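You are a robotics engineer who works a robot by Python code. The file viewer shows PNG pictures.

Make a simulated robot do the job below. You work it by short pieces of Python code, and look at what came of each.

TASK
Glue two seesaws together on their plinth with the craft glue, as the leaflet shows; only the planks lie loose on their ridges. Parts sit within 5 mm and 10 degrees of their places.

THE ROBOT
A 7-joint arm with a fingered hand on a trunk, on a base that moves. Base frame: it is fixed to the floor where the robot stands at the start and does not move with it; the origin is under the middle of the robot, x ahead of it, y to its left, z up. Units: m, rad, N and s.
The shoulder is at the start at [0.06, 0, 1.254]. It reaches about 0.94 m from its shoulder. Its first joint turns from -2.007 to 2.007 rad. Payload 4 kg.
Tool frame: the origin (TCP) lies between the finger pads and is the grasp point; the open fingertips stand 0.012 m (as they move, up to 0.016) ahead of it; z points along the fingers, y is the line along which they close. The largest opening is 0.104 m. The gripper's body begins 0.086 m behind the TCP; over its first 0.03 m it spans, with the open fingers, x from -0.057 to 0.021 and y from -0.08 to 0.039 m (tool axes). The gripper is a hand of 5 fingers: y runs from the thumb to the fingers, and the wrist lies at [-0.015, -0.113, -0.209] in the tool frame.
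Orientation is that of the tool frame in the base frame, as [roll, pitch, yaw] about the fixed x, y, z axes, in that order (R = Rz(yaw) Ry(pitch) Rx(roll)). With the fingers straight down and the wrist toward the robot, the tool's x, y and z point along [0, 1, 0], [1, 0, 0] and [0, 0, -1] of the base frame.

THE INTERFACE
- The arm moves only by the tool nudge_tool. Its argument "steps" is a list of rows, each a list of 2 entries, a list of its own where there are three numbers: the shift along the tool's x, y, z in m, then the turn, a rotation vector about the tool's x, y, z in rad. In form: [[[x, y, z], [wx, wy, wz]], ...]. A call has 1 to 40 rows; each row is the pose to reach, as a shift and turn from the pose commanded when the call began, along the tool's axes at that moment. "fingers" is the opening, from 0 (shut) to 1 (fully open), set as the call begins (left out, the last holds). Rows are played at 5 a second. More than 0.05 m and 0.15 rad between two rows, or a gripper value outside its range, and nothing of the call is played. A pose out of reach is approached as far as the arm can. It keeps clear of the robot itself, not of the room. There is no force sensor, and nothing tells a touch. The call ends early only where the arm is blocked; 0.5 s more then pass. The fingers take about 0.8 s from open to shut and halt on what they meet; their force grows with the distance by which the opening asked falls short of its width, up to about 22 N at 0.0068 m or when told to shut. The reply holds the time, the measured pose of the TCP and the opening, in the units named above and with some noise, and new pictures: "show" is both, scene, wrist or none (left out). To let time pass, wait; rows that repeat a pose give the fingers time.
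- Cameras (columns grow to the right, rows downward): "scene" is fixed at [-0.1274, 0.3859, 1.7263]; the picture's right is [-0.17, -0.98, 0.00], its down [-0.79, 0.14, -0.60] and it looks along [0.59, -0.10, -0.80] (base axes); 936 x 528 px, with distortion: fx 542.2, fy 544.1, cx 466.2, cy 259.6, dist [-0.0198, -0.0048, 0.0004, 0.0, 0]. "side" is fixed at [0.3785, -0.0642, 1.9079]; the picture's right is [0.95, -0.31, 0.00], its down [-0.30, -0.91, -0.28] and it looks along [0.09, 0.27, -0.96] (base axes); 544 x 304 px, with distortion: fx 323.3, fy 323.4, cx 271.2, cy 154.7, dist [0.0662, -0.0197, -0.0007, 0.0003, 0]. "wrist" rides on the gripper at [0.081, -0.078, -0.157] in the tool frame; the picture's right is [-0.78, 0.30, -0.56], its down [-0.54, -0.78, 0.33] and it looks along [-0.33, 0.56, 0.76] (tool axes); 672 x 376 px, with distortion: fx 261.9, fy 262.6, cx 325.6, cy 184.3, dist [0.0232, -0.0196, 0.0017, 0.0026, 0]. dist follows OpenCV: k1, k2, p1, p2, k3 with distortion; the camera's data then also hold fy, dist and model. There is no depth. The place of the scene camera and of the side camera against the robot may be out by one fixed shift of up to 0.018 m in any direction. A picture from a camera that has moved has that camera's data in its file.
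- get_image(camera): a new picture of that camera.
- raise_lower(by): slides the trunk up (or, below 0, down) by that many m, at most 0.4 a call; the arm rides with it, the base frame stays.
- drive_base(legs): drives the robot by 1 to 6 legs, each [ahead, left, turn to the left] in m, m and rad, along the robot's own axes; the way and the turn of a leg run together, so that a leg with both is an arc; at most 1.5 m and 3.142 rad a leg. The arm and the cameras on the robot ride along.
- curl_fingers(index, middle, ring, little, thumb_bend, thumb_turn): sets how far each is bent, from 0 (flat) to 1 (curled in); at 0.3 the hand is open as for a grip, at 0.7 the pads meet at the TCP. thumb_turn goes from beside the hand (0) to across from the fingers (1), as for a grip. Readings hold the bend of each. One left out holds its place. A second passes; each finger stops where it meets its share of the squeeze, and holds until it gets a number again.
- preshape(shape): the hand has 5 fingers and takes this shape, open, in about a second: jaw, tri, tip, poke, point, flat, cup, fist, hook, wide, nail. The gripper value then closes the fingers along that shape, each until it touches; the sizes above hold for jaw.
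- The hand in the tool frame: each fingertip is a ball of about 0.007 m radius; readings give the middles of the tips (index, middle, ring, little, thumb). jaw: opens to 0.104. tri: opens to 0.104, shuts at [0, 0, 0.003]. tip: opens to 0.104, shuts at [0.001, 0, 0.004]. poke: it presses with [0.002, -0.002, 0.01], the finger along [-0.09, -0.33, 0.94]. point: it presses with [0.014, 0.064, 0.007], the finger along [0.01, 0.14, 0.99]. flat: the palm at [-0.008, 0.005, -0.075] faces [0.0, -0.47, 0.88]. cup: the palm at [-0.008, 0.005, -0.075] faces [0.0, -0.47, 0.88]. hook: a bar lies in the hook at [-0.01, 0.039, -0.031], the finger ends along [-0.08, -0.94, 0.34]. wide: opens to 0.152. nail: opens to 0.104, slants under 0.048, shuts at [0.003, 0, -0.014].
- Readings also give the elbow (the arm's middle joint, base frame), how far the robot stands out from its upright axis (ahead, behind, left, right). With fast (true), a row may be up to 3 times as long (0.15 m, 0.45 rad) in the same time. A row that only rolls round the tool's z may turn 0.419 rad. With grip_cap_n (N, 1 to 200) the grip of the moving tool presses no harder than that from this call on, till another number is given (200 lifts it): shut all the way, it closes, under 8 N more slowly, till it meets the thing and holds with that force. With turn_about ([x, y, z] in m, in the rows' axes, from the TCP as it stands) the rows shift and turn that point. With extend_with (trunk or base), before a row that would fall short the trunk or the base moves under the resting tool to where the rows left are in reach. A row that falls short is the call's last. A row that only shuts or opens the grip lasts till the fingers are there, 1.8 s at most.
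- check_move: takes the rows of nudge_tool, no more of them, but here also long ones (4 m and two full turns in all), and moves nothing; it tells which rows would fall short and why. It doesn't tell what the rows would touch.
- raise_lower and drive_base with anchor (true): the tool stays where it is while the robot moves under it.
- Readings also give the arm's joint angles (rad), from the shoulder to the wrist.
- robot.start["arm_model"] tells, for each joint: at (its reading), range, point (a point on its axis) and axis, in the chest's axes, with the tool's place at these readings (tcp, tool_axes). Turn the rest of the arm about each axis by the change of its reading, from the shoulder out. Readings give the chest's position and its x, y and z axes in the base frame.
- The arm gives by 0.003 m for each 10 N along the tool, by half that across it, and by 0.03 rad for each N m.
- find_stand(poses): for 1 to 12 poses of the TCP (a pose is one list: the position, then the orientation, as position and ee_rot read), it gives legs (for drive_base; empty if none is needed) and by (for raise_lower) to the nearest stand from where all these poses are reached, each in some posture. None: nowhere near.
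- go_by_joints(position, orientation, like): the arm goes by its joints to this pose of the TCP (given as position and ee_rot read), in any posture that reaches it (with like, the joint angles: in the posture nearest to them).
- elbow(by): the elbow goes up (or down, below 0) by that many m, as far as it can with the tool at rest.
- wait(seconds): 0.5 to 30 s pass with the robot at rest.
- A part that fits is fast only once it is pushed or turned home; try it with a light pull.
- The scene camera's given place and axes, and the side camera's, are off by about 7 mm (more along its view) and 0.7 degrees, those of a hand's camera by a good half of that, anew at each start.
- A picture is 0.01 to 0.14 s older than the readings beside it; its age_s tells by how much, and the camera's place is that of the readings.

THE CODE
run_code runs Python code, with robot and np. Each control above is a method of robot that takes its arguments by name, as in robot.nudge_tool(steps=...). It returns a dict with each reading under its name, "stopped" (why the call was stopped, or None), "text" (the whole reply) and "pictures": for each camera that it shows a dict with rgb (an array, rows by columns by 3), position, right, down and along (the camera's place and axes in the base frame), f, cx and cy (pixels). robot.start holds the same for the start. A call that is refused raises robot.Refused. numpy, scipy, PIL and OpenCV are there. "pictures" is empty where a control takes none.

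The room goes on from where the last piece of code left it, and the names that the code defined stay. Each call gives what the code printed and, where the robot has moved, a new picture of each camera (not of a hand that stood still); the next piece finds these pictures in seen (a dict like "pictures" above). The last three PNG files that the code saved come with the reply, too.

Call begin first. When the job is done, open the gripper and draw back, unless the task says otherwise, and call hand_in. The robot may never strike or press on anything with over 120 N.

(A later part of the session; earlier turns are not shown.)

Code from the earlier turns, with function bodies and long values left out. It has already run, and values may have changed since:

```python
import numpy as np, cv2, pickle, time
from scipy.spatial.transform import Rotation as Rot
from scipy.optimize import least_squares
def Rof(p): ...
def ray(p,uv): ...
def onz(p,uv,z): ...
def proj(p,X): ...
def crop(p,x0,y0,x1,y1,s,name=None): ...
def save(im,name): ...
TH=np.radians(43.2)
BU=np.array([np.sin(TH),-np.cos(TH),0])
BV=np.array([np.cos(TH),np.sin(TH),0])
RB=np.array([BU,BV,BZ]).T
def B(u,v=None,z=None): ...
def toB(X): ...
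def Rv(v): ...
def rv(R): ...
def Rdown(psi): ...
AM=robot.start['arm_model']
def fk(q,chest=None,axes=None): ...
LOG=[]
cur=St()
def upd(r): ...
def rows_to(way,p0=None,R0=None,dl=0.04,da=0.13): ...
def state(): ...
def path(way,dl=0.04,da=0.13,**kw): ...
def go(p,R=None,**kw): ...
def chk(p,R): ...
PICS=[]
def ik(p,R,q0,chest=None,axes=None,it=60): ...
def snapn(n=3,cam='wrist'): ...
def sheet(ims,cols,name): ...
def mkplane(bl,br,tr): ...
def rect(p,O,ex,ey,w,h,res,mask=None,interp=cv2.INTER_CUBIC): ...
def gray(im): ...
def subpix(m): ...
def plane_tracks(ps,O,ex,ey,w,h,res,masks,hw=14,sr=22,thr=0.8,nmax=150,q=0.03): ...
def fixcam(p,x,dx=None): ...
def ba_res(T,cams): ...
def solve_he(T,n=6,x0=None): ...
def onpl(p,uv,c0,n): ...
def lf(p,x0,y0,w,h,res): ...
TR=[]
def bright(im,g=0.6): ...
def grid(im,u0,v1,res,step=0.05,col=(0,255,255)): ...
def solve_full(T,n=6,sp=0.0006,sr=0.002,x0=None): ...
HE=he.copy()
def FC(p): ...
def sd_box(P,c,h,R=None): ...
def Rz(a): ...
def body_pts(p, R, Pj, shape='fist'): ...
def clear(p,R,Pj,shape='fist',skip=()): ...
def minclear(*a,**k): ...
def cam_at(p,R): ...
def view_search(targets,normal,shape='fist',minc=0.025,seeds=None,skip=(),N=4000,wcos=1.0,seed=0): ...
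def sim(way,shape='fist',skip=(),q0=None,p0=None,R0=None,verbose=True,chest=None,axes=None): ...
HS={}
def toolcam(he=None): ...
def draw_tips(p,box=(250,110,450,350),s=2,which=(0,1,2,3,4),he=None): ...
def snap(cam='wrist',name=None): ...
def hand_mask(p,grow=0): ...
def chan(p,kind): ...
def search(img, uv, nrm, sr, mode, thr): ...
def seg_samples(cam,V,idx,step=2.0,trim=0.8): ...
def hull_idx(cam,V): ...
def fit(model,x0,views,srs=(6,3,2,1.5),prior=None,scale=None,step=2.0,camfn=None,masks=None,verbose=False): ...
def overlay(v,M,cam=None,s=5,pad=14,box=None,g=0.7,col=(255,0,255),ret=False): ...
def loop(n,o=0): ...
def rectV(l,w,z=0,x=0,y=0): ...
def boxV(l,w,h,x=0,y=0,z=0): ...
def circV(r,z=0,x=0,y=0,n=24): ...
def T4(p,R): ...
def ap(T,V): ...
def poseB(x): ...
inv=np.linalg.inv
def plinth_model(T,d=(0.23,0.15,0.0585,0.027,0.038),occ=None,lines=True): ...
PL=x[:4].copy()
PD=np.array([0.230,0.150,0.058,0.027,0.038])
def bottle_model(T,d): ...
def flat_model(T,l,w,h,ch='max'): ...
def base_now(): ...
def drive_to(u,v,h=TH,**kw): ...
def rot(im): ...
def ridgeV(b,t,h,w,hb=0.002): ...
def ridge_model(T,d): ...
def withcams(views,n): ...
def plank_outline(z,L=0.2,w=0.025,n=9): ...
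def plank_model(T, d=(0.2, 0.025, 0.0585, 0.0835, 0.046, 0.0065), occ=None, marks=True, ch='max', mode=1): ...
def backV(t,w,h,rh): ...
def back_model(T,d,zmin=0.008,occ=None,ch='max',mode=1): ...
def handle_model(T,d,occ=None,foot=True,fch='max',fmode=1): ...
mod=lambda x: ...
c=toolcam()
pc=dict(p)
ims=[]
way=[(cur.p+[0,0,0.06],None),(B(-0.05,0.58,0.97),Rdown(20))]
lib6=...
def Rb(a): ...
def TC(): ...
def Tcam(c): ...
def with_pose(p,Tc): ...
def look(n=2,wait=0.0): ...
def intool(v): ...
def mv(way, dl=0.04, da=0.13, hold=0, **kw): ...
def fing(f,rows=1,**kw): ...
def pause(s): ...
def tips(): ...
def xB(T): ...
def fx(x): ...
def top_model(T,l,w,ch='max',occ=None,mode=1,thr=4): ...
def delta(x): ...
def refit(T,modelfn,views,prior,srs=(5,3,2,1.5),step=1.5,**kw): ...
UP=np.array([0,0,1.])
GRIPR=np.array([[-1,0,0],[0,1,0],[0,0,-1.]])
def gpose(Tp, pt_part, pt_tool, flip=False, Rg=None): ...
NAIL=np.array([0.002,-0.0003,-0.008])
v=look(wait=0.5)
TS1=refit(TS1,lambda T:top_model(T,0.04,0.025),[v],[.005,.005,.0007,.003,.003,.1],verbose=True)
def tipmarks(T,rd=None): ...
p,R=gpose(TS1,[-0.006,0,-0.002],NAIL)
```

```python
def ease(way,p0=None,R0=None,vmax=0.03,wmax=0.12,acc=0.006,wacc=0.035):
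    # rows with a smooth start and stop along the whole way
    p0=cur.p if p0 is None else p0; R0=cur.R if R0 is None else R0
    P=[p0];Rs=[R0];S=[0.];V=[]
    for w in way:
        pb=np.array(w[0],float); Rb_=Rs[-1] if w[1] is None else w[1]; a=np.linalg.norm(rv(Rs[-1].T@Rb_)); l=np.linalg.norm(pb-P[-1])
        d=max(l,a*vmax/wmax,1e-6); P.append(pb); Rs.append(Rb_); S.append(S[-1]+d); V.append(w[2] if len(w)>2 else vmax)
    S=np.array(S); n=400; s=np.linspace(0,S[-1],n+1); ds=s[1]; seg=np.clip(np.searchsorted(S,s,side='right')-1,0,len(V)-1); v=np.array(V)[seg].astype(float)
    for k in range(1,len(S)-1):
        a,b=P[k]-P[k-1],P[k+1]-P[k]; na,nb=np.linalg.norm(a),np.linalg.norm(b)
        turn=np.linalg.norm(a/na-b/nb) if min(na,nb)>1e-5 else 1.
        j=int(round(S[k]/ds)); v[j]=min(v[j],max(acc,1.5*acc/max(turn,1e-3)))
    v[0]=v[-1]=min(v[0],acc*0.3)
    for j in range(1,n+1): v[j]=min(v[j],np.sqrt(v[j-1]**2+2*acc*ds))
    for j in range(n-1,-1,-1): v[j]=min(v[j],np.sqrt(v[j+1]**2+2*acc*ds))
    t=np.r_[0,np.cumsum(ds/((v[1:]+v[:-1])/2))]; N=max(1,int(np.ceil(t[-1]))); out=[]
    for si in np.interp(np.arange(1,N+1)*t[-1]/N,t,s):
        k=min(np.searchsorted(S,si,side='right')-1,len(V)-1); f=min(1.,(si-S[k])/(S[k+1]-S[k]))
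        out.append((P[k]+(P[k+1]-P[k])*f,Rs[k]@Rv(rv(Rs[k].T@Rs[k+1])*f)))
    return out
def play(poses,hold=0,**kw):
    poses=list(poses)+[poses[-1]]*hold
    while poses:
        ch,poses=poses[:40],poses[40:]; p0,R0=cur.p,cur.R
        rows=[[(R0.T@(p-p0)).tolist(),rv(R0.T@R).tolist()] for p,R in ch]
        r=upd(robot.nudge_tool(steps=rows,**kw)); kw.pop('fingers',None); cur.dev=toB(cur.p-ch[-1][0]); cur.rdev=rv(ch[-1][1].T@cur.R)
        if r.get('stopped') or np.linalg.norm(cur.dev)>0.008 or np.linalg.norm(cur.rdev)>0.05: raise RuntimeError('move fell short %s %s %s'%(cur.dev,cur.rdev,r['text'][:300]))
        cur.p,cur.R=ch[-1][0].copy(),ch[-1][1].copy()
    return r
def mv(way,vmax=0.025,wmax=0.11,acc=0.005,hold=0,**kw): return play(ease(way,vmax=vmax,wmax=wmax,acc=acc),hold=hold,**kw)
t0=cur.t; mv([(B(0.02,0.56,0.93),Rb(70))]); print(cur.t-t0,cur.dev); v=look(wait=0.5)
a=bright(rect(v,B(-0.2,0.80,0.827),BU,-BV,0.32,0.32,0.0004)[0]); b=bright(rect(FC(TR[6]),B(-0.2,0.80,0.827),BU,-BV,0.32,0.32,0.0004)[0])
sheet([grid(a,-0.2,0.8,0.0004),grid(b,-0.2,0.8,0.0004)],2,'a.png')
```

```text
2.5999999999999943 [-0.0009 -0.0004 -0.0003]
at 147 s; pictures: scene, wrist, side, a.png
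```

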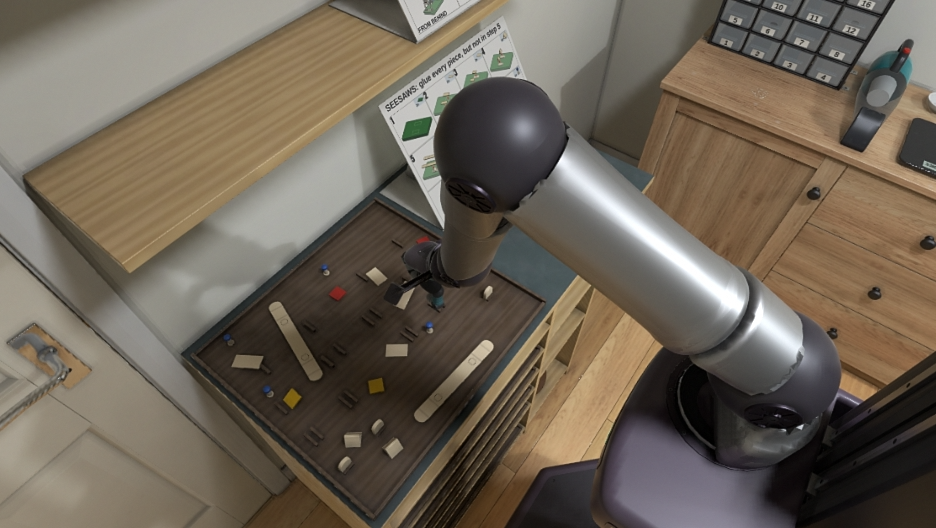

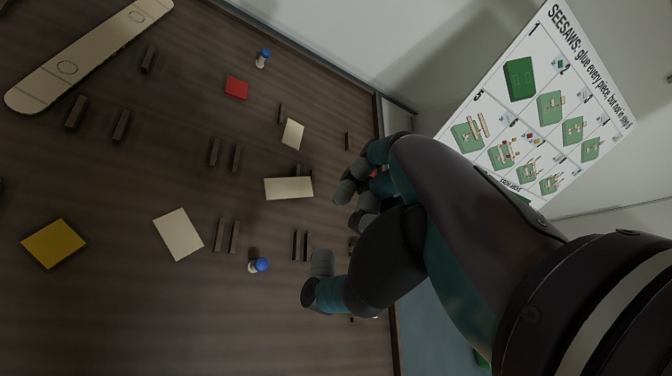

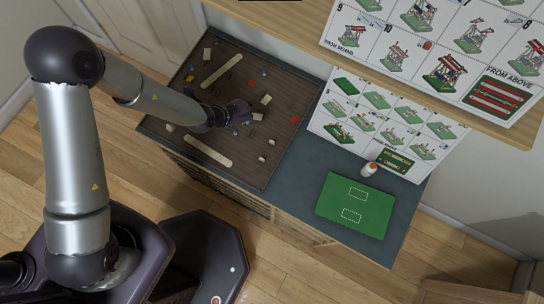

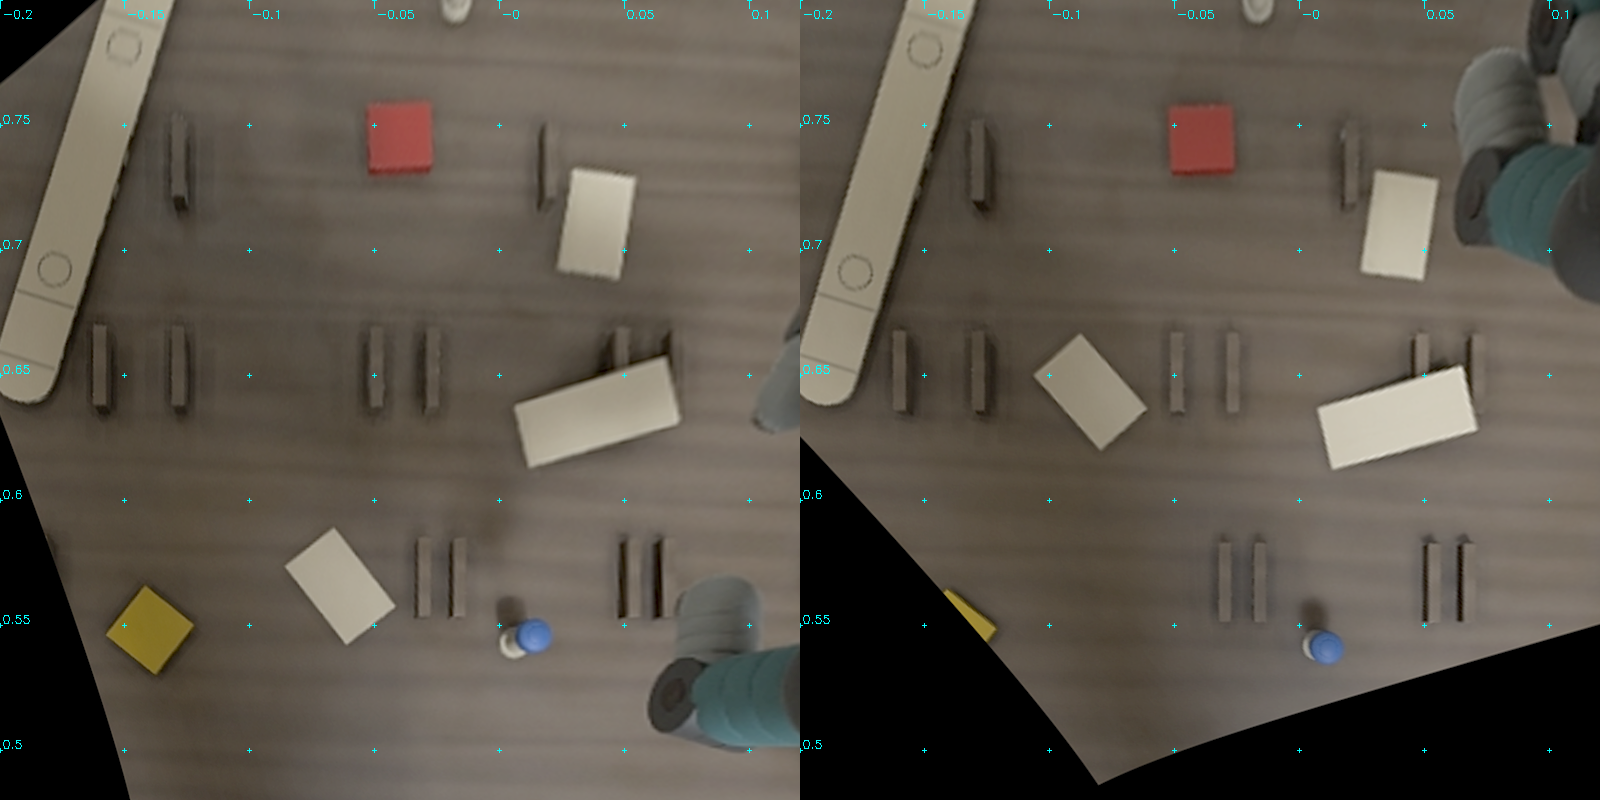

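```python
TS1=refit(poseB([-0.064,0.566,0.827,np.radians(-52)]),lambda T:top_model(T,0.04,0.025),[v],[.005,.005,.0007,.003,.003,.1],verbose=True); print(fx(xB(TS1)))
p,R=gpose(TS1,[-0.005,0,-0.002],NAIL)
mv([(p+UP*0.07,R),(p+UP*0.025,R,0.01)]); v=look(wait=0.5); state(); print(cur.dev,tips())
TS1=refit(TS1,lambda T:top_model(T,0.04,0.025),[v],[.005,.005,.0007,.003,.003,.1],verbose=True); print(fx(xB(TS1)))
p,R=gpose(TS1,[-0.005,0,-0.002],NAIL)
save(overlay(v,top_model(TS1,0.04,0.025)+tipmarks(T4(p,R)),box=(220,130,400,330),s=5),'a.png')
```

```text
fit n 98 med 0.03 inl 1.00
[-0.0639, 0.5655, 0.827, -51.9, 0.0, 0.0]
t 151.1 tcpB [-0.0672  0.5674  0.8433] rpy [-179.7   -0.3   81.5] w 0.0348 q [-0.95  1.45 -0.81  1.65  0.71  0.25  1.  ] elbowB [-0.287  0.274  1.295] chest z 1.2543
[-0.0017 -0.0006  0.0014] [[2.0, 24.4, -14.1], [1.9, -26.7, -14.6]]
fit n 79 med 0.08 inl 1.00
[-0.0633, 0.566, 0.8276, -51.7, 0.0, 0.0]
at 151 s; pictures: scene, wrist, side, a.png
```

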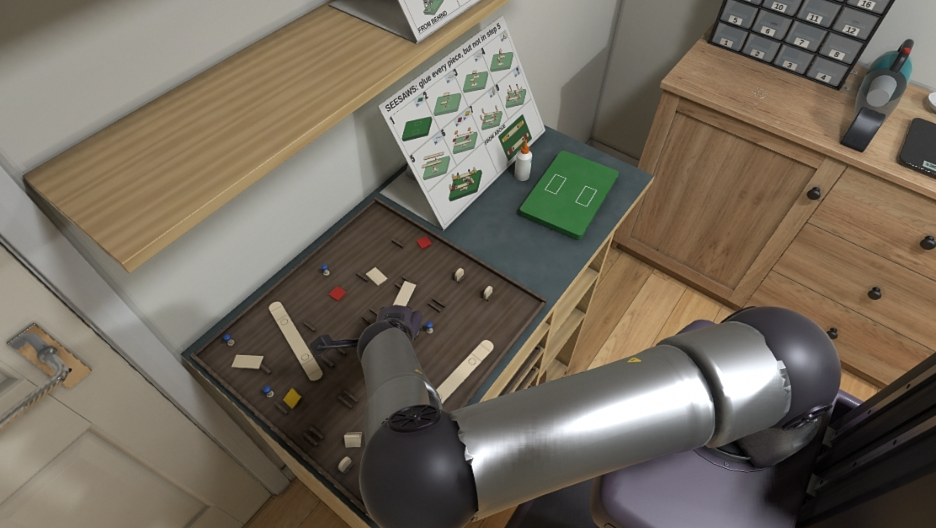

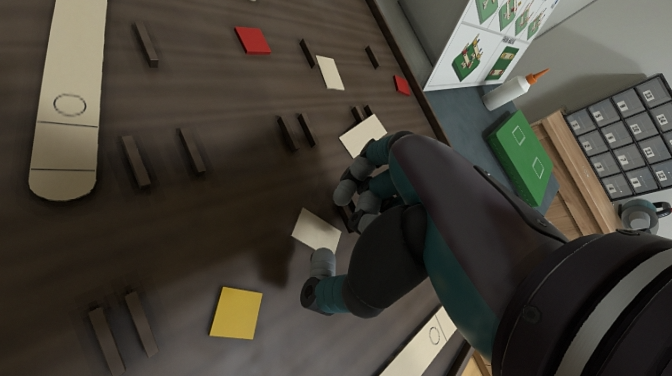

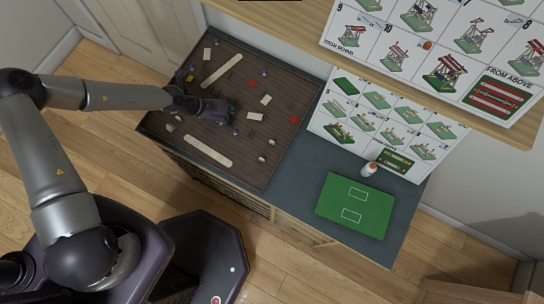

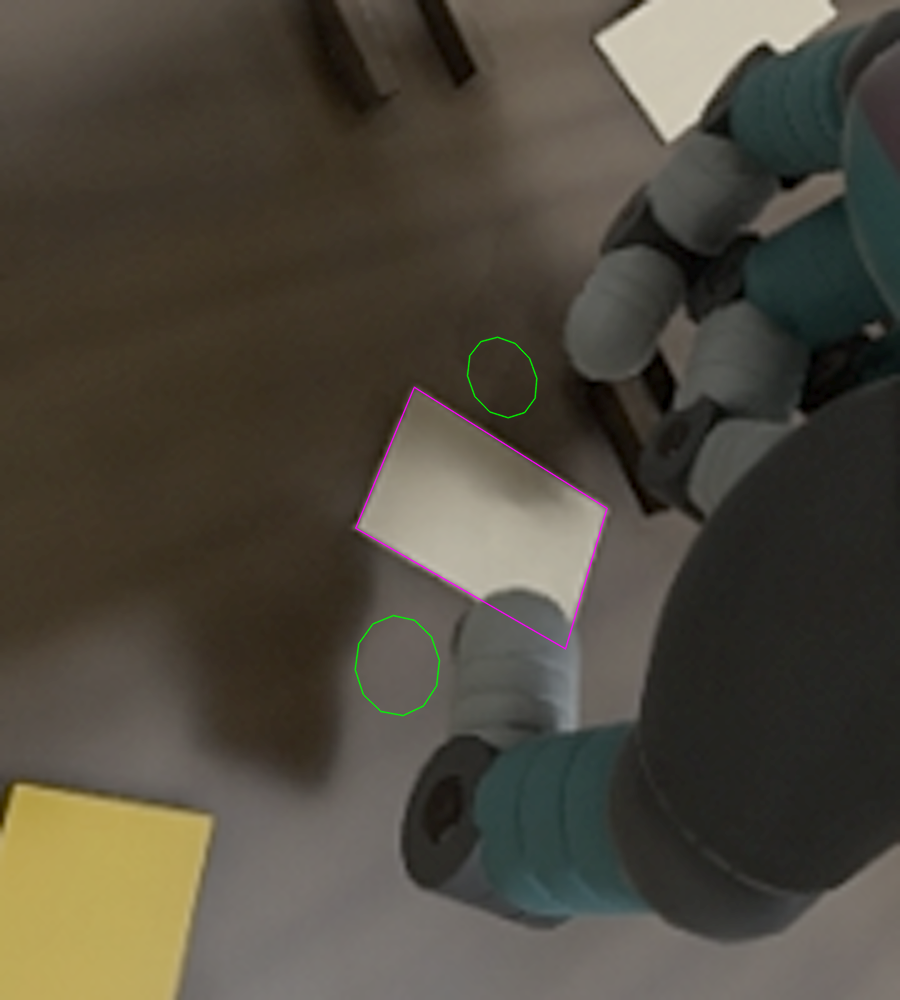

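```python
def track(v0,v1,z,region=None,n=250):
    # refine v1's pose against v0 using features near the plane z
    m0=hand_mask(v0,6); m1=hand_mask(v1,6)
    gy,gx=np.mgrid[0:376,0:672]; 
    if 'RAYS' not in globals(): globals()['RAYS']=ray(dict(v0,right=[1,0,0],down=[0,1,0],along=[0,0,1]),np.c_[gx.ravel(),gy.ravel()])
    d=RAYS@Rof(v0).T; tt=(z-v0['position'][2])/np.minimum(d[:,2],-1e-3); X=v0['position']+d*tt[:,None]; Xb=toB(X)
    region=region or (-0.29,0.18,0.41,0.84)
    ok=((Xb[:,0]>region[0])&(Xb[:,0]<region[1])&(Xb[:,1]>region[2])&(Xb[:,1]<region[3])&(d[:,2]<-0.3)).reshape(376,672)
    uv=proj(v1,X).astype(np.float32).reshape(376,672,2); w=cv2.remap(v1['rgb'],uv[...,0],uv[...,1],cv2.INTER_CUBIC); mw=cv2.remap(m1,uv[...,0],uv[...,1],cv2.INTER_NEAREST)
    mk=cv2.erode((ok&(m0>0)&(mw>0)).astype(np.uint8),np.ones((13,13),np.uint8))
    g0,g1=[np.clip(128+150*gray(i),0,255).astype(np.uint8) for i in(v0['rgb'],w)]
    c=cv2.goodFeaturesToTrack(g0,n,0.05,6,mask=mk); c1,st,er=cv2.calcOpticalFlowPyrLK(g0,g1,c,None,winSize=(13,13),maxLevel=2)
    k=st.ravel()>0; X0=onz(v0,c.reshape(-1,2)[k],z); U1=proj(v1,onz(v0,c1.reshape(-1,2)[k],z))
    f=lambda x: np.r_[(proj(fixcam(v1,x),X0)-U1).ravel(),x[:3]/0.01,x[3:]/0.02]
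    s=least_squares(f,np.zeros(6),loss='cauchy',f_scale=0.2,x_scale=0.001); c=fixcam(v1,s.x); c['T']=Tcam(c)@inv(TC()); track.med=np.median(np.abs(s.fun)); track.n=k.sum()
    return c
vref=v
mv([(p+UP*0.006,R,0.008)]); vv=track(vref,look(),0.827); print('cmd',toB(p+UP*0.006),'true',toB(vv['T'][:3,3]),track.n,track.med,tips())
zc=0.006; p_now=vv['T'][:3,3]
for dz in (-0.002,-0.0015,-0.0015,-0.001,-0.001,-0.001):
    zc+=dz; play([(cur.p+UP*dz,cur.R)],hold=1); vv=track(vref,look(),0.827)
    print('cmd',round(zc,4),'true',np.round(toB(vv['T'][:3,3]-p),4),np.round(rv(R.T@vv['T'][:3,:3]),4),track.n,round(track.med,2),tips())
save(bright(crop(vv,270,140,390,320,6)),'a.png')
```

```text
cmd [-0.0649  0.5686  0.8236] true [-0.0632  0.5691  0.8233] 59 0.13267638733137233 [[2.0, 24.4, -14.1], [1.9, -26.7, -14.6]]
cmd 0.004 true [0.0017 0.0005 0.0037] [-0.0027  0.0015 -0.0007] 58 0.16 [[2.0, 24.4, -14.1], [1.9, -26.7, -14.6]]
cmd 0.0025 true [0.0018 0.0013 0.0021] [-0.0021  0.0011 -0.0007] 58 0.15 [[2.0, 24.4, -14.1], [1.9, -26.7, -14.6]]
cmd 0.001 true [0.0021 0.001  0.0018] [-0.0028  0.0014 -0.0007] 57 0.19 [[1.7, 23.6, -13.8], [1.9, -26.7, -14.6]]
cmd 0.0 true [0.0018 0.001  0.0011] [-0.0025  0.0024 -0.0005] 57 0.17 [[2.0, 25.8, -14.1], [1.3, -25.1, -13.9]]
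cmd -0.001 true [0.0017 0.0009 0.0011] [-0.0051  0.0044 -0.001 ] 57 0.18 [[2.0, 25.8, -14.1], [2.1, -26.1, -14.5]]
cmd -0.002 true [0.002  0.0013 0.0013] [-0.0083  0.0046 -0.0004] 59 0.17 [[1.9, 24.5, -14.7], [2.1, -26.1, -14.5]]
at 156 s; pictures: scene, wrist, side, a.png
```

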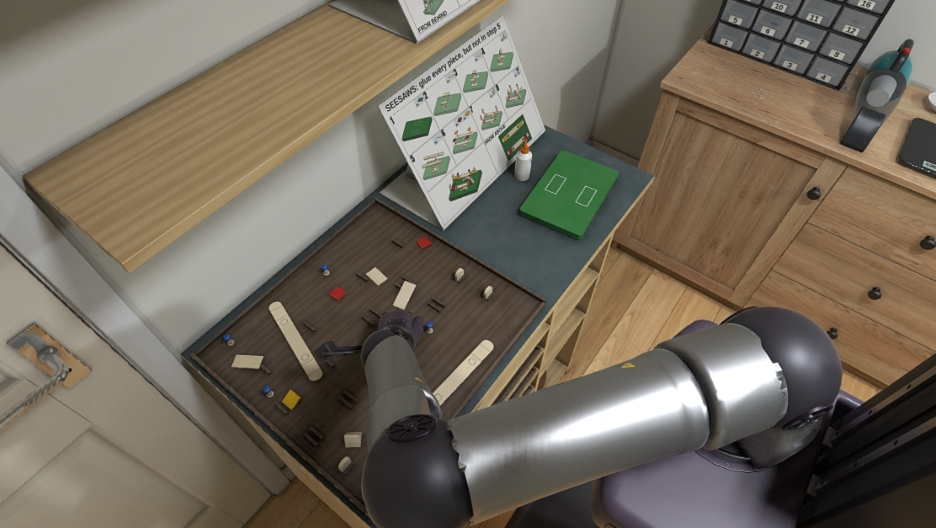

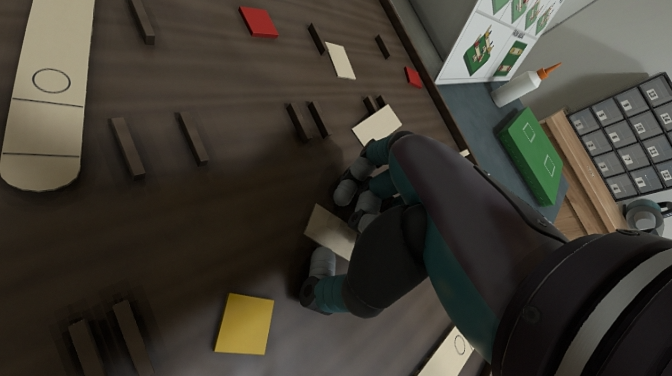

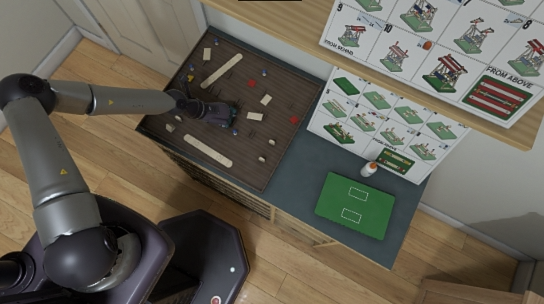

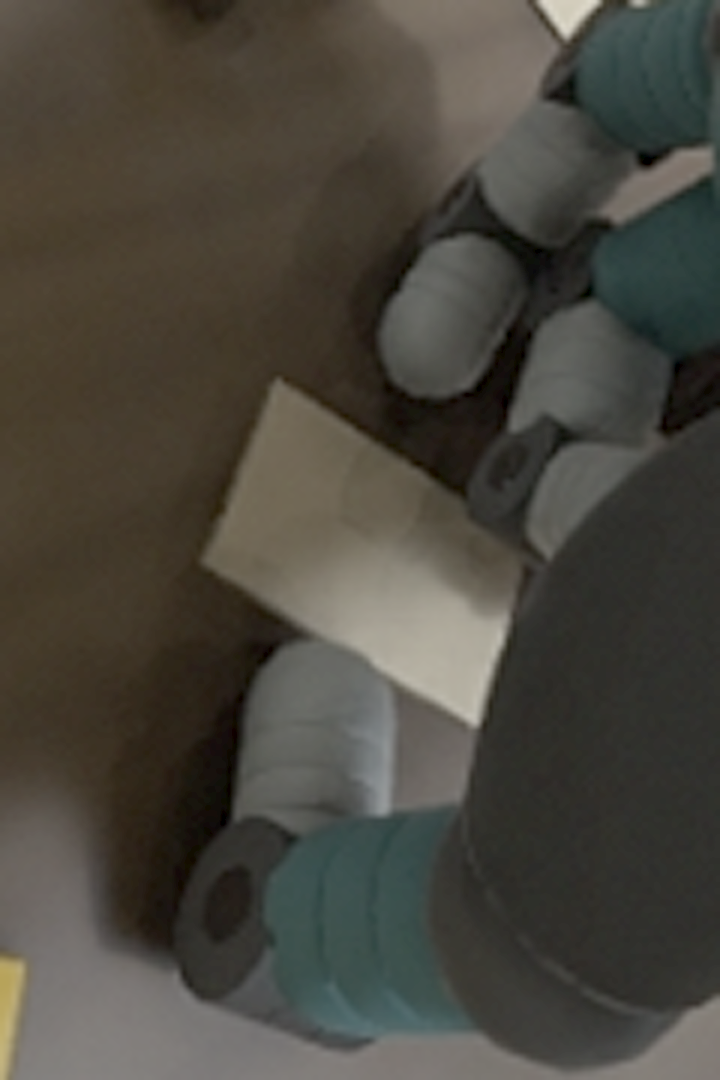

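```python
NAIL=np.array([0.002,-0.0003,-0.0065])
play([(cur.p+UP*0.0015,cur.R)])
t0=cur.t; fing(0,grip_cap_n=5); print(cur.t-t0,cur.w,tips()); va=look()
play([(cur.p+UP*0.008*k,cur.R) for k in(0.5,1.5,2.5,3.5)]); print(cur.w,tips()); vb=look(wait=0.5); print(cur.w,tips())
sheet([bright(crop(x,270,140,390,320,6)) for x in(va,vb)],2,'a.png')
```

```text
1.3000000000000114 0.0209 [[2.7, 16.5, -13.7], [2.2, -19.5, -15.2]]
0.019 [[3.1, 17.3, -12.7], [1.7, -19.4, -14.3]]
0.019 [[3.1, 17.3, -12.7], [1.7, -19.4, -14.3]]
at 160 s; pictures: scene, wrist, side, a.png
```

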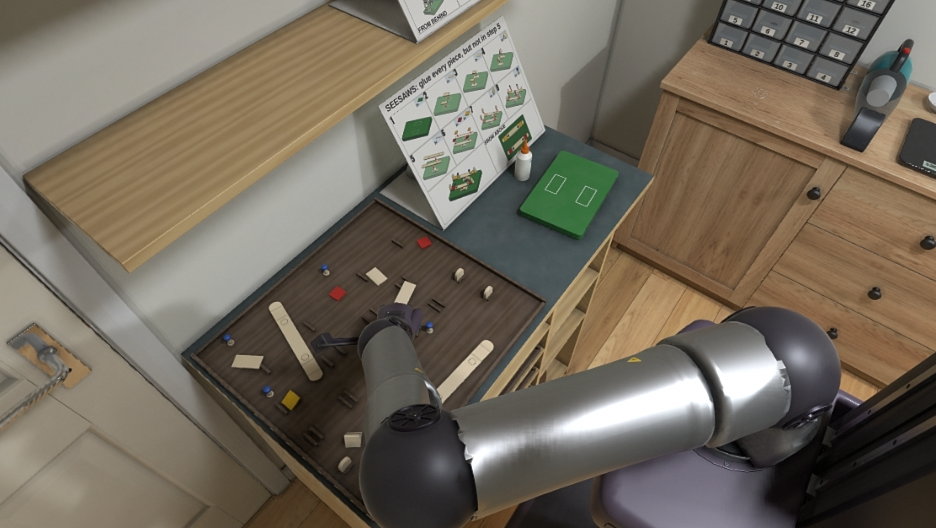

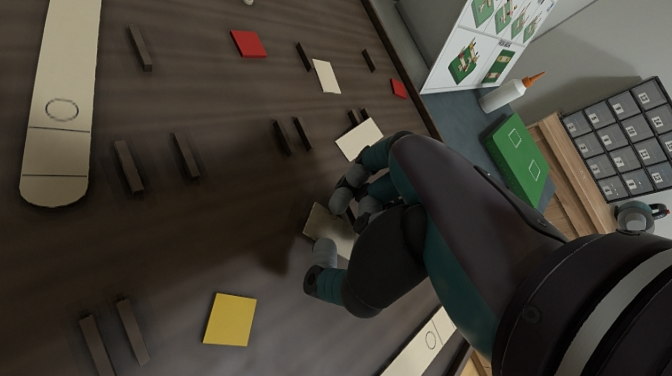

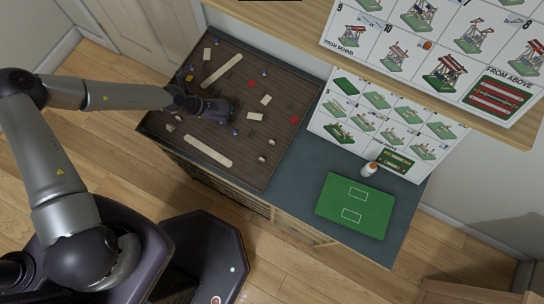

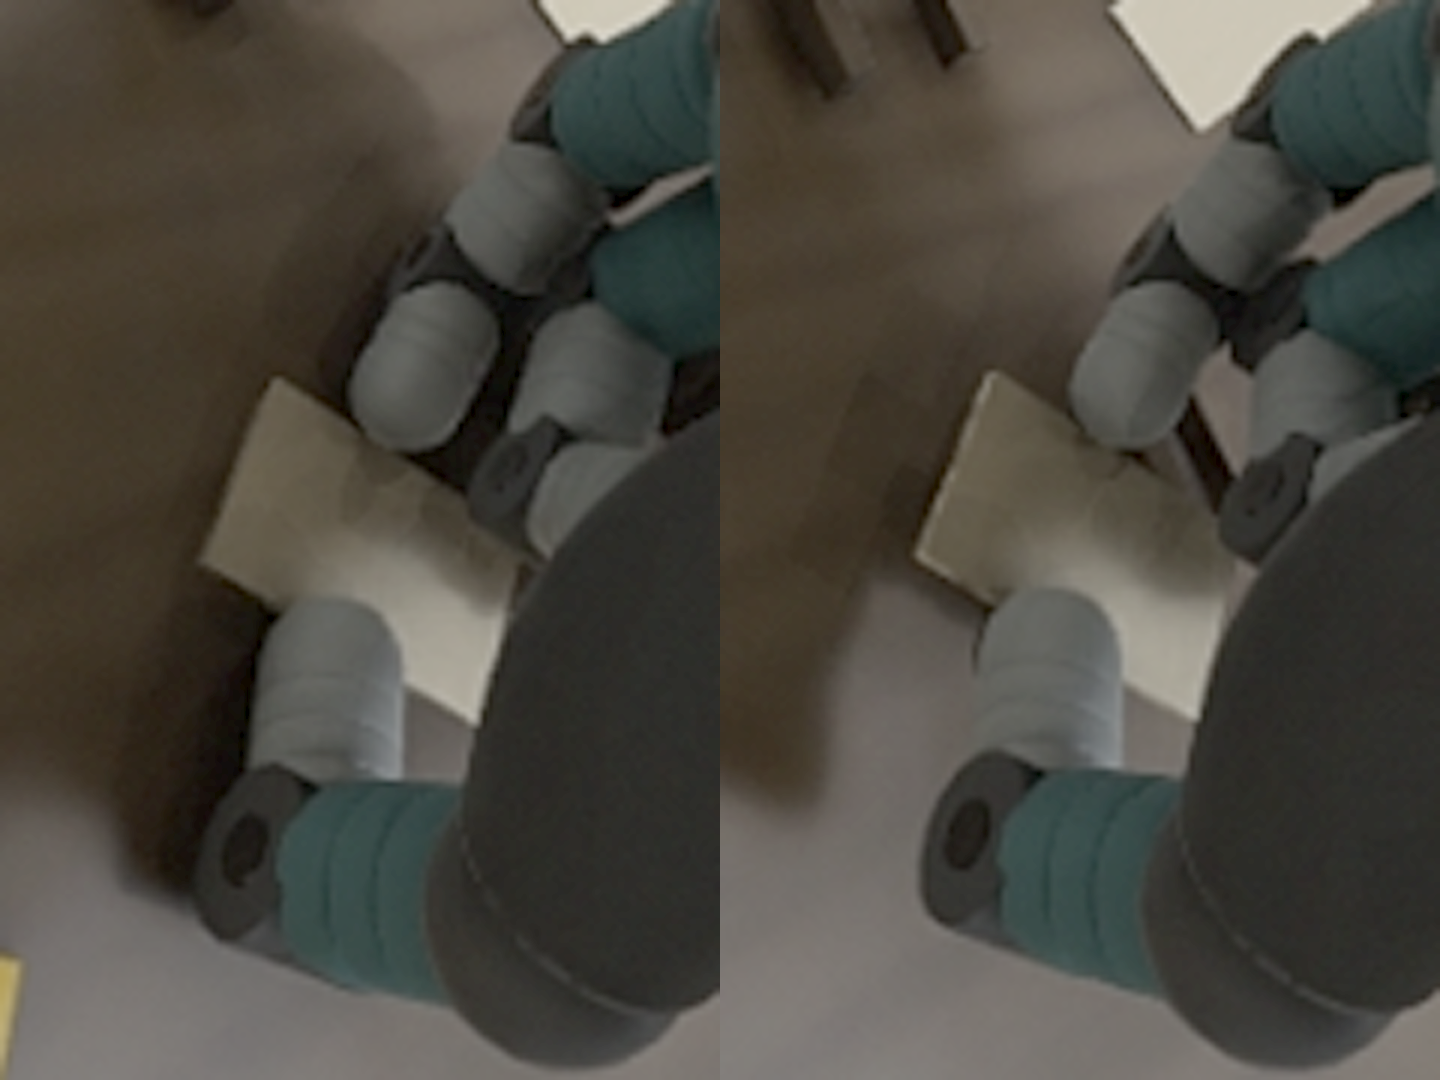

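```python
def Rside(h,al):
    h,al=np.radians([h,al]); z=B(np.cos(al)*np.cos(h),np.cos(al)*np.sin(h),-np.sin(al)); x=B(np.sin(al)*np.cos(h),np.sin(al)*np.sin(h),np.cos(al)); return np.array([x,np.cross(z,x),z]).T
def Rinv(h,be): return Rside(h,be)@Rz(180)
def stand(u,v,z=1.254,h=TH): return dict(chest=B(u,v,z),axes=Rv([0,0,h]).T)
def follow(poses,q,st,shape='none',skip=('bottle','parts','tray','plinth','bench')):
    lo,hi=np.array(AM['range']).T; out=[]
    P_,R_=fk(q,st['chest'],st['axes']); p0,R0=P_[-1],R_; R0=Rot.from_matrix(R0).as_matrix()
    for p,R in poses:
        c,e,jm,q=sim([(p,R)],shape,skip,q0=q,p0=p0,R0=R0,verbose=False,**st); p0,R0=p,R
        Pj=fk(q,st['chest'],st['axes'])[0]
        out.append((round(c,3),round(e,3),round(jm.min(),2),int(jm.argmin())+1,np.round(q,2).tolist(),np.round(toB(Pj[3]),2).tolist()))
    return out
for ub,vb in((0.2,0.0),(0.3,-0.03),(0.15,0.03)):
    print('stand',ub,vb)
    poses=[(B(0.40,0.5,0.98),Rb(96)),(B(0.57,0.555,0.86),Rb(96)),(B(0.39,0.46,0.86),Rb(96)),(B(0.3,0.45,1.0),Rb(96)),(B(0.28,0.42,0.98),Rside(100,15)),(B(0.28,0.42,0.865),Rside(100,15)),(B(0.35,0.48,1.0),Rside(100,15)),(B(0.42,0.5,1.0),Rb(70)@Rv([-0.5,0,0])),(B(0.48,0.52,1.0),Rinv(45,28)),(B(0.6,0.58,0.91),Rinv(45,28)),(B(0.42,0.49,0.91),Rinv(45,28))]
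    for o in follow(poses,np.array([-0.2,0.9,-0.2,1.9,0,-0.1,0.3]),stand(ub,vb)): print('  ',o)
```

```text
stand 0.2 0.0
   (0.183, np.float64(0.0), np.float64(0.67), 4, [1.11, 0.91, 0.64, 1.91, -0.95, -0.0, 0.05], [0.45, 0.18, 1.47])
   (0.134, np.float64(0.0), np.float64(0.62), 1, [1.33, 1.62, 1.04, 1.18, -1.01, 0.47, -0.58], [0.54, 0.14, 1.24])
   (0.146, np.float64(0.0), np.float64(0.61), 1, [0.86, 1.12, 0.24, 1.9, -0.78, -0.39, -0.11], [0.44, 0.26, 1.41])
   (0.219, np.float64(0.0), np.float64(0.43), 4, [0.74, 0.64, 0.35, 2.22, -0.58, -0.27, -0.01], [0.34, 0.21, 1.54])
   (0.23, np.float64(0.0), np.float64(0.14), 6, [1.18, 1.8, 0.53, 2.34, -0.58, -1.87, 0.41], [0.52, 0.19, 1.18])
   (0.335, np.float64(0.0), np.float64(0.15), 6, [1.14, 2.0, 0.4, 2.01, -0.67, -1.81, 0.56], [0.49, 0.19, 1.11])
   (0.321, np.float64(0.0), np.float64(0.22), 6, [1.26, 1.57, 0.66, 2.25, -0.42, -1.56, 0.52], [0.53, 0.17, 1.25])
   (0.222, np.float64(0.0), np.float64(0.4), 4, [0.92, 0.92, 0.35, 2.18, -0.23, -1.0, -0.28], [0.42, 0.23, 1.47])
   (0.213, np.float64(0.0), np.float64(0.49), 4, [0.68, 0.96, -0.07, 2.01, -0.7, -1.09, -1.09], [0.38, 0.28, 1.46])
   (0.173, np.float64(0.0), np.float64(0.73), 4, [0.77, 1.32, -0.1, 1.43, -0.89, -0.98, -0.87], [0.44, 0.3, 1.34])
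   (0.184, np.float64(0.0), np.float64(0.62), 4, [0.65, 1.24, -0.0, 2.04, -0.55, -1.3, -1.33], [0.4, 0.32, 1.37])
stand 0.3 -0.03
   (0.198, np.float64(0.0), np.float64(0.68), 4, [0.58, 0.78, 0.29, 1.97, -0.62, -0.19, 0.11], [0.44, 0.23, 1.5])
   (0.134, np.float64(0.0), np.float64(0.74), 4, [1.11, 1.44, 0.78, 1.37, -1.06, 0.2, -0.18], [0.61, 0.18, 1.3])
   (0.146, np.float64(0.0), np.float64(0.68), 4, [0.42, 1.09, 0.08, 1.97, -0.46, -0.54, -0.04], [0.43, 0.31, 1.42])
   (0.219, np.float64(0.0), np.float64(0.44), 4, [0.19, 0.61, 0.11, 2.21, -0.21, -0.32, 0.0], [0.34, 0.23, 1.54])
   (0.23, np.float64(0.055), np.float64(0.0), 6, [0.33, 1.59, 0.56, 2.25, 0.28, -2.01, 1.03], [0.41, 0.36, 1.25])
   (0.217, np.float64(0.035), np.float64(0.0), 6, [0.06, 1.77, 0.33, 1.93, 0.45, -2.0, 1.34], [0.32, 0.37, 1.19])
   (0.216, np.float64(0.0), np.float64(0.03), 6, [0.23, 1.26, 0.28, 2.21, 0.39, -1.75, 1.28], [0.38, 0.35, 1.36])
   (0.222, np.float64(0.0), np.float64(0.31), 6, [-0.07, 0.91, -0.3, 2.22, 0.12, -1.07, 0.26], [0.28, 0.3, 1.47])
   (0.213, np.float64(0.0), np.float64(0.44), 4, [-0.29, 1.21, -0.77, 2.11, -0.23, -1.31, -0.52], [0.21, 0.34, 1.38])
   (0.173, np.float64(0.0), np.float64(0.62), 4, [0.03, 1.51, -0.76, 1.6, -0.28, -1.25, -0.45], [0.31, 0.38, 1.27])
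   (0.184, np.float64(0.0), np.float64(0.57), 4, [-0.33, 1.41, -0.52, 2.08, 0.07, -1.41, -0.68], [0.19, 0.36, 1.31])
stand 0.15 0.03
   (0.16, np.float64(0.0), np.float64(0.54), 1, [1.42, 1.05, 0.87, 1.88, -1.09, 0.17, -0.05], [0.45, 0.14, 1.43])
   (0.134, np.float64(0.0), np.float64(0.48), 1, [1.42, 1.68, 1.14, 1.09, -1.0, 0.59, -0.75], [0.49, 0.14, 1.22])
   (0.146, np.float64(0.0), np.float64(0.47), 1, [1.12, 1.15, 0.37, 1.87, -1.01, -0.29, -0.1], [0.44, 0.23, 1.4])
   (0.219, np.float64(0.0), np.float64(0.43), 4, [1.06, 0.67, 0.5, 2.23, -0.81, -0.22, 0.0], [0.34, 0.19, 1.53])
   (0.23, np.float64(0.0), np.float64(0.25), 4, [1.62, 1.8, 0.47, 2.37, -0.83, -1.54, 0.3], [0.49, 0.07, 1.17])
   (0.335, np.float64(0.0), np.float64(0.34), 1, [1.58, 2.01, 0.35, 2.03, -0.96, -1.52, 0.46], [0.47, 0.09, 1.11])
   (0.321, np.float64(0.0), np.float64(0.34), 1, [1.61, 1.63, 0.7, 2.26, -0.62, -1.3, 0.4], [0.5, 0.07, 1.23])
   (0.222, np.float64(0.0), np.float64(0.37), 1, [1.22, 0.97, 0.47, 2.16, -0.42, -0.9, -0.35], [0.42, 0.19, 1.45])
   (0.213, np.float64(0.0), np.float64(0.51), 4, [0.99, 0.97, 0.1, 1.96, -0.92, -0.99, -1.14], [0.39, 0.25, 1.45])
   (0.173, np.float64(0.0), np.float64(0.78), 4, [1.0, 1.34, 0.07, 1.35, -1.14, -0.89, -0.85], [0.44, 0.27, 1.34])
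   (0.184, np.float64(0.0), np.float64(0.65), 4, [0.99, 1.24, 0.12, 2.0, -0.8, -1.17, -1.43], [0.43, 0.27, 1.37])
at 160 s; pictures: none, as the robot has not moved
```

```python
for ub,vb,zc,h in((0.25,-0.1,1.254,90),(0.25,-0.1,1.15,90),(0.18,-0.08,1.15,85),(0.25,-0.1,1.15,110),(0.3,-0.12,1.10,100),(0.15,-0.05,1.2,80)):
    print('stand',ub,vb,zc,h)
    poses=[(B(0.40,0.5,0.98),Rb(96)),(B(0.57,0.555,0.86),Rb(96)),(B(0.28,0.42,0.98),Rside(h,15)),(B(0.28,0.42,0.865),Rside(h,15)),(B(0.35,0.48,1.0),Rside(h,15)),(B(0.42,0.5,1.0),Rb(70)@Rv([-0.5,0,0])),(B(0.48,0.52,1.0),Rinv(45,28)),(B(0.6,0.58,0.91),Rinv(45,28)),(B(0.42,0.49,0.91),Rinv(45,28)),(B(0.57,0.555,0.95),Rb(6)),(B(0.57,0.555,0.87),Rb(6)),(B(0.39,0.46,0.87),Rb(6))]
    for o in follow(poses,np.array([-0.2,0.9,-0.2,1.9,0,-0.1,0.3]),stand(ub,vb,zc)): print('  ',*o)
```

```text
stand 0.25 -0.1 1.254 90
   0.198 0.0 0.76 4 [0.77, 0.95, 0.52, 1.67, -0.62, 0.06, -0.06] [0.45, 0.16, 1.46]
   0.134 0.0 0.91 4 [1.0, 1.58, 0.89, 0.94, -0.74, 0.43, -0.59] [0.55, 0.15, 1.25]
   0.155 0.0 0.08 6 [0.98, 2.11, 1.0, 2.07, -0.46, -1.93, 0.1] [0.5, 0.13, 1.08]
   0.34 0.0 0.11 6 [0.96, 2.24, 0.85, 1.78, -0.55, -1.81, 0.3] [0.48, 0.12, 1.04]
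   0.31 0.0 0.21 6 [1.08, 1.97, 1.1, 1.99, -0.32, -1.68, 0.1] [0.54, 0.11, 1.12]
   0.222 0.0 0.38 6 [1.01, 1.18, 0.81, 1.97, 0.11, -0.94, -0.84] [0.52, 0.13, 1.39]
   0.213 0.0 0.7 4 [0.8, 1.05, 0.39, 1.84, -0.46, -0.78, -1.45] [0.47, 0.17, 1.43]
   0.173 0.0 0.9 4 [0.88, 1.41, 0.39, 1.26, -0.91, -0.58, -1.15] [0.52, 0.18, 1.31]
   0.184 0.0 0.79 4 [0.74, 1.3, 0.39, 1.86, -0.38, -1.01, -1.64] [0.48, 0.21, 1.35]
   0.108 0.0 0.66 6 [0.82, 1.54, 1.17, 1.0, 1.16, -1.35, -1.35] [0.51, 0.2, 1.27]
   0.117 0.0 0.69 6 [0.77, 1.67, 1.12, 0.89, 1.1, -1.25, -1.31] [0.49, 0.21, 1.22]
   0.129 0.0 0.47 6 [0.78, 1.62, 1.1, 1.52, 1.05, -1.54, -0.78] [0.5, 0.21, 1.24]
stand 0.25 -0.1 1.15 90
   0.198 0.0 0.75 4 [0.88, 0.76, 0.68, 1.68, -0.42, 0.27, -0.21] [0.44, 0.11, 1.4]
   0.134 0.0 0.96 1 [1.0, 1.32, 0.79, 1.08, -0.5, 0.48, -0.61] [0.54, 0.14, 1.24]
   0.155 0.029 0.0 6 [0.85, 1.76, 1.15, 2.26, -0.05, -2.01, 0.19] [0.51, 0.19, 1.09]
   0.34 0.021 0.0 6 [0.85, 1.95, 0.92, 2.05, -0.27, -1.99, 0.32] [0.49, 0.17, 1.02]
   0.31 0.0 0.05 6 [1.03, 1.67, 1.24, 2.15, -0.0, -1.76, 0.11] [0.55, 0.14, 1.12]
   0.222 0.0 0.32 6 [1.1, 0.91, 0.97, 2.04, 0.37, -0.79, -0.94] [0.5, 0.08, 1.36]
   0.213 0.0 0.63 4 [1.0, 0.84, 0.66, 1.92, -0.37, -0.54, -1.56] [0.47, 0.1, 1.38]
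   0.173 0.0 0.8 4 [1.11, 1.29, 0.76, 1.42, -0.84, -0.33, -1.43] [0.55, 0.11, 1.25]
   0.184 0.0 0.63 4 [0.89, 1.05, 0.59, 2.02, -0.27, -0.86, -1.74] [0.49, 0.15, 1.32]
   0.108 0.0 0.62 6 [0.81, 1.3, 1.11, 1.05, 1.39, -1.38, -1.42] [0.5, 0.19, 1.24]
   0.117 0.0 0.65 6 [0.79, 1.43, 1.05, 1.02, 1.31, -1.3, -1.34] [0.5, 0.2, 1.2]
   0.129 0.0 0.49 6 [0.77, 1.31, 1.09, 1.63, 1.33, -1.51, -0.8] [0.49, 0.2, 1.24]
stand 0.18 -0.08 1.15 85
   0.198 0.0 0.74 4 [1.11, 0.85, 0.82, 1.63, -0.48, 0.36, -0.34] [0.42, 0.1, 1.38]
   0.134 0.0 0.83 1 [1.08, 1.41, 0.9, 0.91, -0.53, 0.63, -0.76] [0.49, 0.14, 1.21]
   0.156 0.0 0.01 6 [1.12, 1.86, 1.16, 2.32, -0.22, -2.0, 0.03] [0.48, 0.12, 1.05]
   0.335 0.0 0.03 6 [1.12, 2.0, 0.89, 2.1, -0.4, -1.91, 0.24] [0.47, 0.12, 1.01]
   0.304 0.0 0.13 6 [1.24, 1.74, 1.27, 2.17, -0.08, -1.69, 0.02] [0.51, 0.09, 1.09]
   0.222 0.0 0.4 6 [1.28, 0.92, 0.97, 2.0, 0.22, -0.63, -0.91] [0.45, 0.06, 1.36]
   0.213 0.0 0.66 4 [1.24, 0.92, 0.77, 1.85, -0.65, -0.43, -1.46] [0.44, 0.07, 1.36]
   0.173 0.0 0.56 1 [1.4, 1.66, 1.3, 1.29, -1.48, 0.1, -1.37] [0.52, 0.04, 1.12]
   0.184 0.0 0.67 1 [1.12, 1.08, 0.63, 1.98, -0.5, -0.73, -1.7] [0.46, 0.11, 1.31]
   0.108 0.0 0.68 4 [0.9, 1.3, 1.07, 0.99, 1.42, -1.29, -1.54] [0.44, 0.19, 1.24]
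   0.117 0.0 0.75 6 [0.87, 1.42, 1.01, 0.97, 1.35, -1.2, -1.46] [0.45, 0.2, 1.2]
   0.129 0.0 0.61 6 [0.91, 1.25, 1.03, 1.67, 1.31, -1.39, -0.88] [0.44, 0.18, 1.26]
stand 0.25 -0.1 1.15 110
   0.198 0.0 0.75 4 [0.88, 0.76, 0.68, 1.68, -0.42, 0.27, -0.21] [0.44, 0.11, 1.4]
   0.134 0.0 0.96 1 [1.0, 1.32, 0.79, 1.08, -0.5, 0.48, -0.61] [0.54, 0.14, 1.24]
   0.156 0.0 0.28 4 [1.22, 1.79, 1.1, 2.37, -0.29, -1.53, -0.01] [0.57, 0.08, 1.07]
   0.328 0.0 0.33 4 [1.2, 1.95, 0.82, 2.14, -0.58, -1.47, 0.17] [0.55, 0.08, 1.02]
   0.314 0.0 0.44 4 [1.31, 1.62, 1.2, 2.21, -0.14, -1.22, 0.05] [0.59, 0.05, 1.13]
   0.222 0.0 0.45 4 [1.05, 0.86, 0.9, 2.04, 0.35, -0.76, -0.85] [0.48, 0.09, 1.38]
   0.213 0.0 0.63 4 [0.95, 0.81, 0.59, 1.92, -0.41, -0.56, -1.47] [0.46, 0.11, 1.39]
   0.173 0.0 0.8 4 [1.06, 1.25, 0.67, 1.42, -0.88, -0.37, -1.32] [0.54, 0.12, 1.26]
   0.184 0.0 0.63 4 [0.84, 1.02, 0.53, 2.02, -0.28, -0.87, -1.68] [0.47, 0.16, 1.33]
   0.108 0.0 0.64 4 [0.79, 1.27, 1.03, 1.05, 1.46, -1.34, -1.41] [0.49, 0.19, 1.26]
   0.117 0.0 0.7 6 [0.77, 1.39, 0.97, 1.02, 1.39, -1.26, -1.33] [0.49, 0.21, 1.21]
   0.129 0.0 0.56 6 [0.73, 1.25, 1.01, 1.63, 1.39, -1.44, -0.79] [0.47, 0.21, 1.26]
stand 0.3 -0.12 1.1 100
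   0.198 0.0 0.75 4 [0.69, 0.63, 0.58, 1.65, -0.24, 0.34, -0.21] [0.43, 0.1, 1.38]
   0.134 0.0 1.01 2 [0.87, 1.15, 0.66, 1.16, -0.32, 0.45, -0.57] [0.55, 0.14, 1.24]
   0.156 0.0 0.07 6 [0.73, 1.46, 1.2, 2.29, 0.22, -1.94, 0.32] [0.53, 0.2, 1.14]
   0.335 0.0 0.07 6 [0.65, 1.65, 0.91, 2.13, 0.0, -1.93, 0.48] [0.51, 0.22, 1.07]
   0.321 0.0 0.12 6 [0.92, 1.32, 1.21, 2.17, 0.25, -1.59, 0.29] [0.57, 0.14, 1.19]
   0.222 0.0 0.48 4 [0.91, 0.7, 0.91, 2.01, 0.61, -0.73, -0.91] [0.48, 0.08, 1.37]
   0.213 0.0 0.65 4 [0.85, 0.68, 0.64, 1.93, -0.16, -0.49, -1.58] [0.47, 0.08, 1.37]
   0.173 0.0 0.78 4 [0.99, 1.12, 0.71, 1.51, -0.56, -0.35, -1.53] [0.57, 0.11, 1.25]
   0.184 0.0 0.6 4 [0.71, 0.88, 0.58, 2.05, -0.05, -0.82, -1.72] [0.48, 0.14, 1.32]
   0.108 0.0 0.62 4 [0.66, 1.15, 0.94, 1.01, 1.62, -1.39, -1.42] [0.5, 0.19, 1.24]
   0.117 0.0 0.65 6 [0.65, 1.27, 0.88, 1.02, 1.56, -1.3, -1.32] [0.5, 0.2, 1.21]
   0.129 0.0 0.57 6 [0.57, 1.1, 0.95, 1.57, 1.6, -1.44, -0.81] [0.47, 0.2, 1.26]
stand 0.15 -0.05 1.2 80
   0.198 0.0 0.73 1 [1.23, 0.98, 0.86, 1.67, -0.66, 0.3, -0.31] [0.42, 0.11, 1.4]
   0.134 0.0 0.71 1 [1.17, 1.56, 1.02, 0.86, -0.68, 0.65, -0.82] [0.47, 0.15, 1.21]
   0.155 0.0 0.11 6 [1.37, 2.14, 1.03, 2.28, -0.56, -1.9, -0.12] [0.44, 0.07, 1.01]
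   0.329 0.0 0.14 6 [1.39, 2.23, 0.8, 2.01, -0.67, -1.79, 0.13] [0.42, 0.06, 0.98]
   0.296 0.0 0.24 6 [1.41, 2.03, 1.22, 2.15, -0.36, -1.66, -0.12] [0.46, 0.06, 1.05]
   0.222 0.0 0.42 6 [1.4, 1.1, 0.96, 2.01, 0.02, -0.66, -0.93] [0.46, 0.06, 1.36]
   0.213 0.0 0.56 1 [1.33, 1.05, 0.74, 1.83, -0.82, -0.47, -1.45] [0.45, 0.08, 1.37]
   0.173 0.0 0.6 1 [1.28, 1.47, 0.8, 1.22, -1.68, -0.32, -0.8] [0.48, 0.11, 1.24]
   0.184 0.0 0.55 1 [1.32, 1.3, 0.7, 1.93, -0.66, -0.68, -1.83] [0.48, 0.09, 1.29]
   0.108 0.0 0.65 1 [1.05, 1.51, 1.33, 1.05, 1.09, -1.36, -1.56] [0.45, 0.18, 1.22]
   0.117 0.0 0.68 6 [1.01, 1.63, 1.26, 0.99, 1.01, -1.26, -1.5] [0.45, 0.19, 1.18]
   0.129 0.0 0.43 6 [1.12, 1.59, 1.23, 1.71, 0.95, -1.58, -0.98] [0.47, 0.16, 1.19]
at 160 s; pictures: none, as the robot has not moved
```

```python
def shift(T,d): return T@T4(np.array(d,float),np.eye(3))
mv([(cur.p+UP*0.06,None),(B(0.05,0.58,0.96),Rb(90))]); state()
drive_to(0.2,-0.09); state(); print(cur.w)
TPL=poseB(PL)
tgt=shift(TPL,[-0.078,0.038,0])
p,R=gpose(tgt,[0,0,0],NAIL)
sim([(p+UP*0.08,R),(p+UP*0.02,R)],shape='nail',skip=('parts',))
mv([(p+UP*0.08,R),(p+UP*0.025,R,0.012)]); v=look(wait=0.5); state(); print(cur.dev)
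def held_fit(v,Th,modelfn,prior,**kw):
    vt=intool(v); return refit(Th,modelfn,[vt],prior,**kw)
TH0=T4(np.array([-0.004,-0.0005,-0.0085]),GRIPR)
Th=held_fit(v,TH0,lambda T:top_model(T,0.04,0.025,mode=0),[.005,.003,.001,.03,.1,.1],verbose=True); print(Th[:3,3],np.degrees(rv(GRIPR.T@Th[:3,:3])))
def loc_plinth(v,occ=None,T0=None,lines=True,srs=(6,4,2,1.5)):
    # correct the view's pose so that the plinth lies at TPL
    T0=TPL if T0 is None else T0; M=plinth_model(T0,PD,occ=occ,lines=lines)
    x=fit(lambda x:M,np.zeros(6),[v],srs=srs,prior=[.003]*3+[.004]*3,camfn=lambda k,x:fixcam(v,x),step=2.5)
    c=fixcam(v,x); c['T']=Tcam(c)@inv(TC()); loc_plinth.d=toB(c['T'][:3,3]-v['T'][:3,3]); loc_plinth.r=toB(rv(c['T'][:3,:3]@v['T'][:3,:3].T))
    return c
c=loc_plinth(v,occ=[ap(v['T']@Th,boxV(0.044,0.029,-0.003))]); print(loc_plinth.d,loc_plinth.r,fit.n,fit.med,fit.inl)
save(overlay(c,plinth_model(TPL,PD)+top_model(c['T']@Th,0.04,0.025),box=(200,100,450,376),s=4),'a.png')
```

```text
t 164.7 tcpB [0.05 0.58 0.96] rpy [179.9   0.2 133.3] w 0.019 q [ 0.16  0.83 -0.03  1.92 -0.44 -0.27  0.31] elbowB [0.037 0.332 1.49 ] chest z 1.254
base [ 0.203 -0.086  0.781]
t 166.9 tcpB [0.2463 0.475  0.9587] rpy [-180.     0.2  133.5] w 0.019 q [ 0.16  0.83 -0.03  1.92 -0.44 -0.28  0.3 ] elbowB [0.232 0.228 1.49 ] chest z 1.255
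0.019
clear {'bench': 0.024, 'plinth': 0.005, 'leaflet': 0.072, 'bottle': 0.008} err 0.0001 jm [1.02 1.18 1.88 0.79 1.74 1.76 2.69] q [ 0.87  1.36  0.59  1.37 -1.12  0.07  0.16]
t 172.0 tcpB [0.3989 0.54   0.8588] rpy [179.8  -0.1 139.6] w 0.019 q [ 0.86  1.34  0.58  1.38 -1.04  0.06  0.09] elbowB [0.454 0.203 1.33 ] chest z 1.2544
[-0.0006 -0.0002 -0.0009]
fit n 50 med 0.05 inl 0.92
[-0.0014 -0.0024 -0.0087] [1.2138 0.9765 1.6235]
[-0.0001  0.0012 -0.0004] [ 0.0014 -0.0015  0.0004] 152 0.03533786839041168 1.0
at 172 s; pictures: scene, wrist, side, a.png
```

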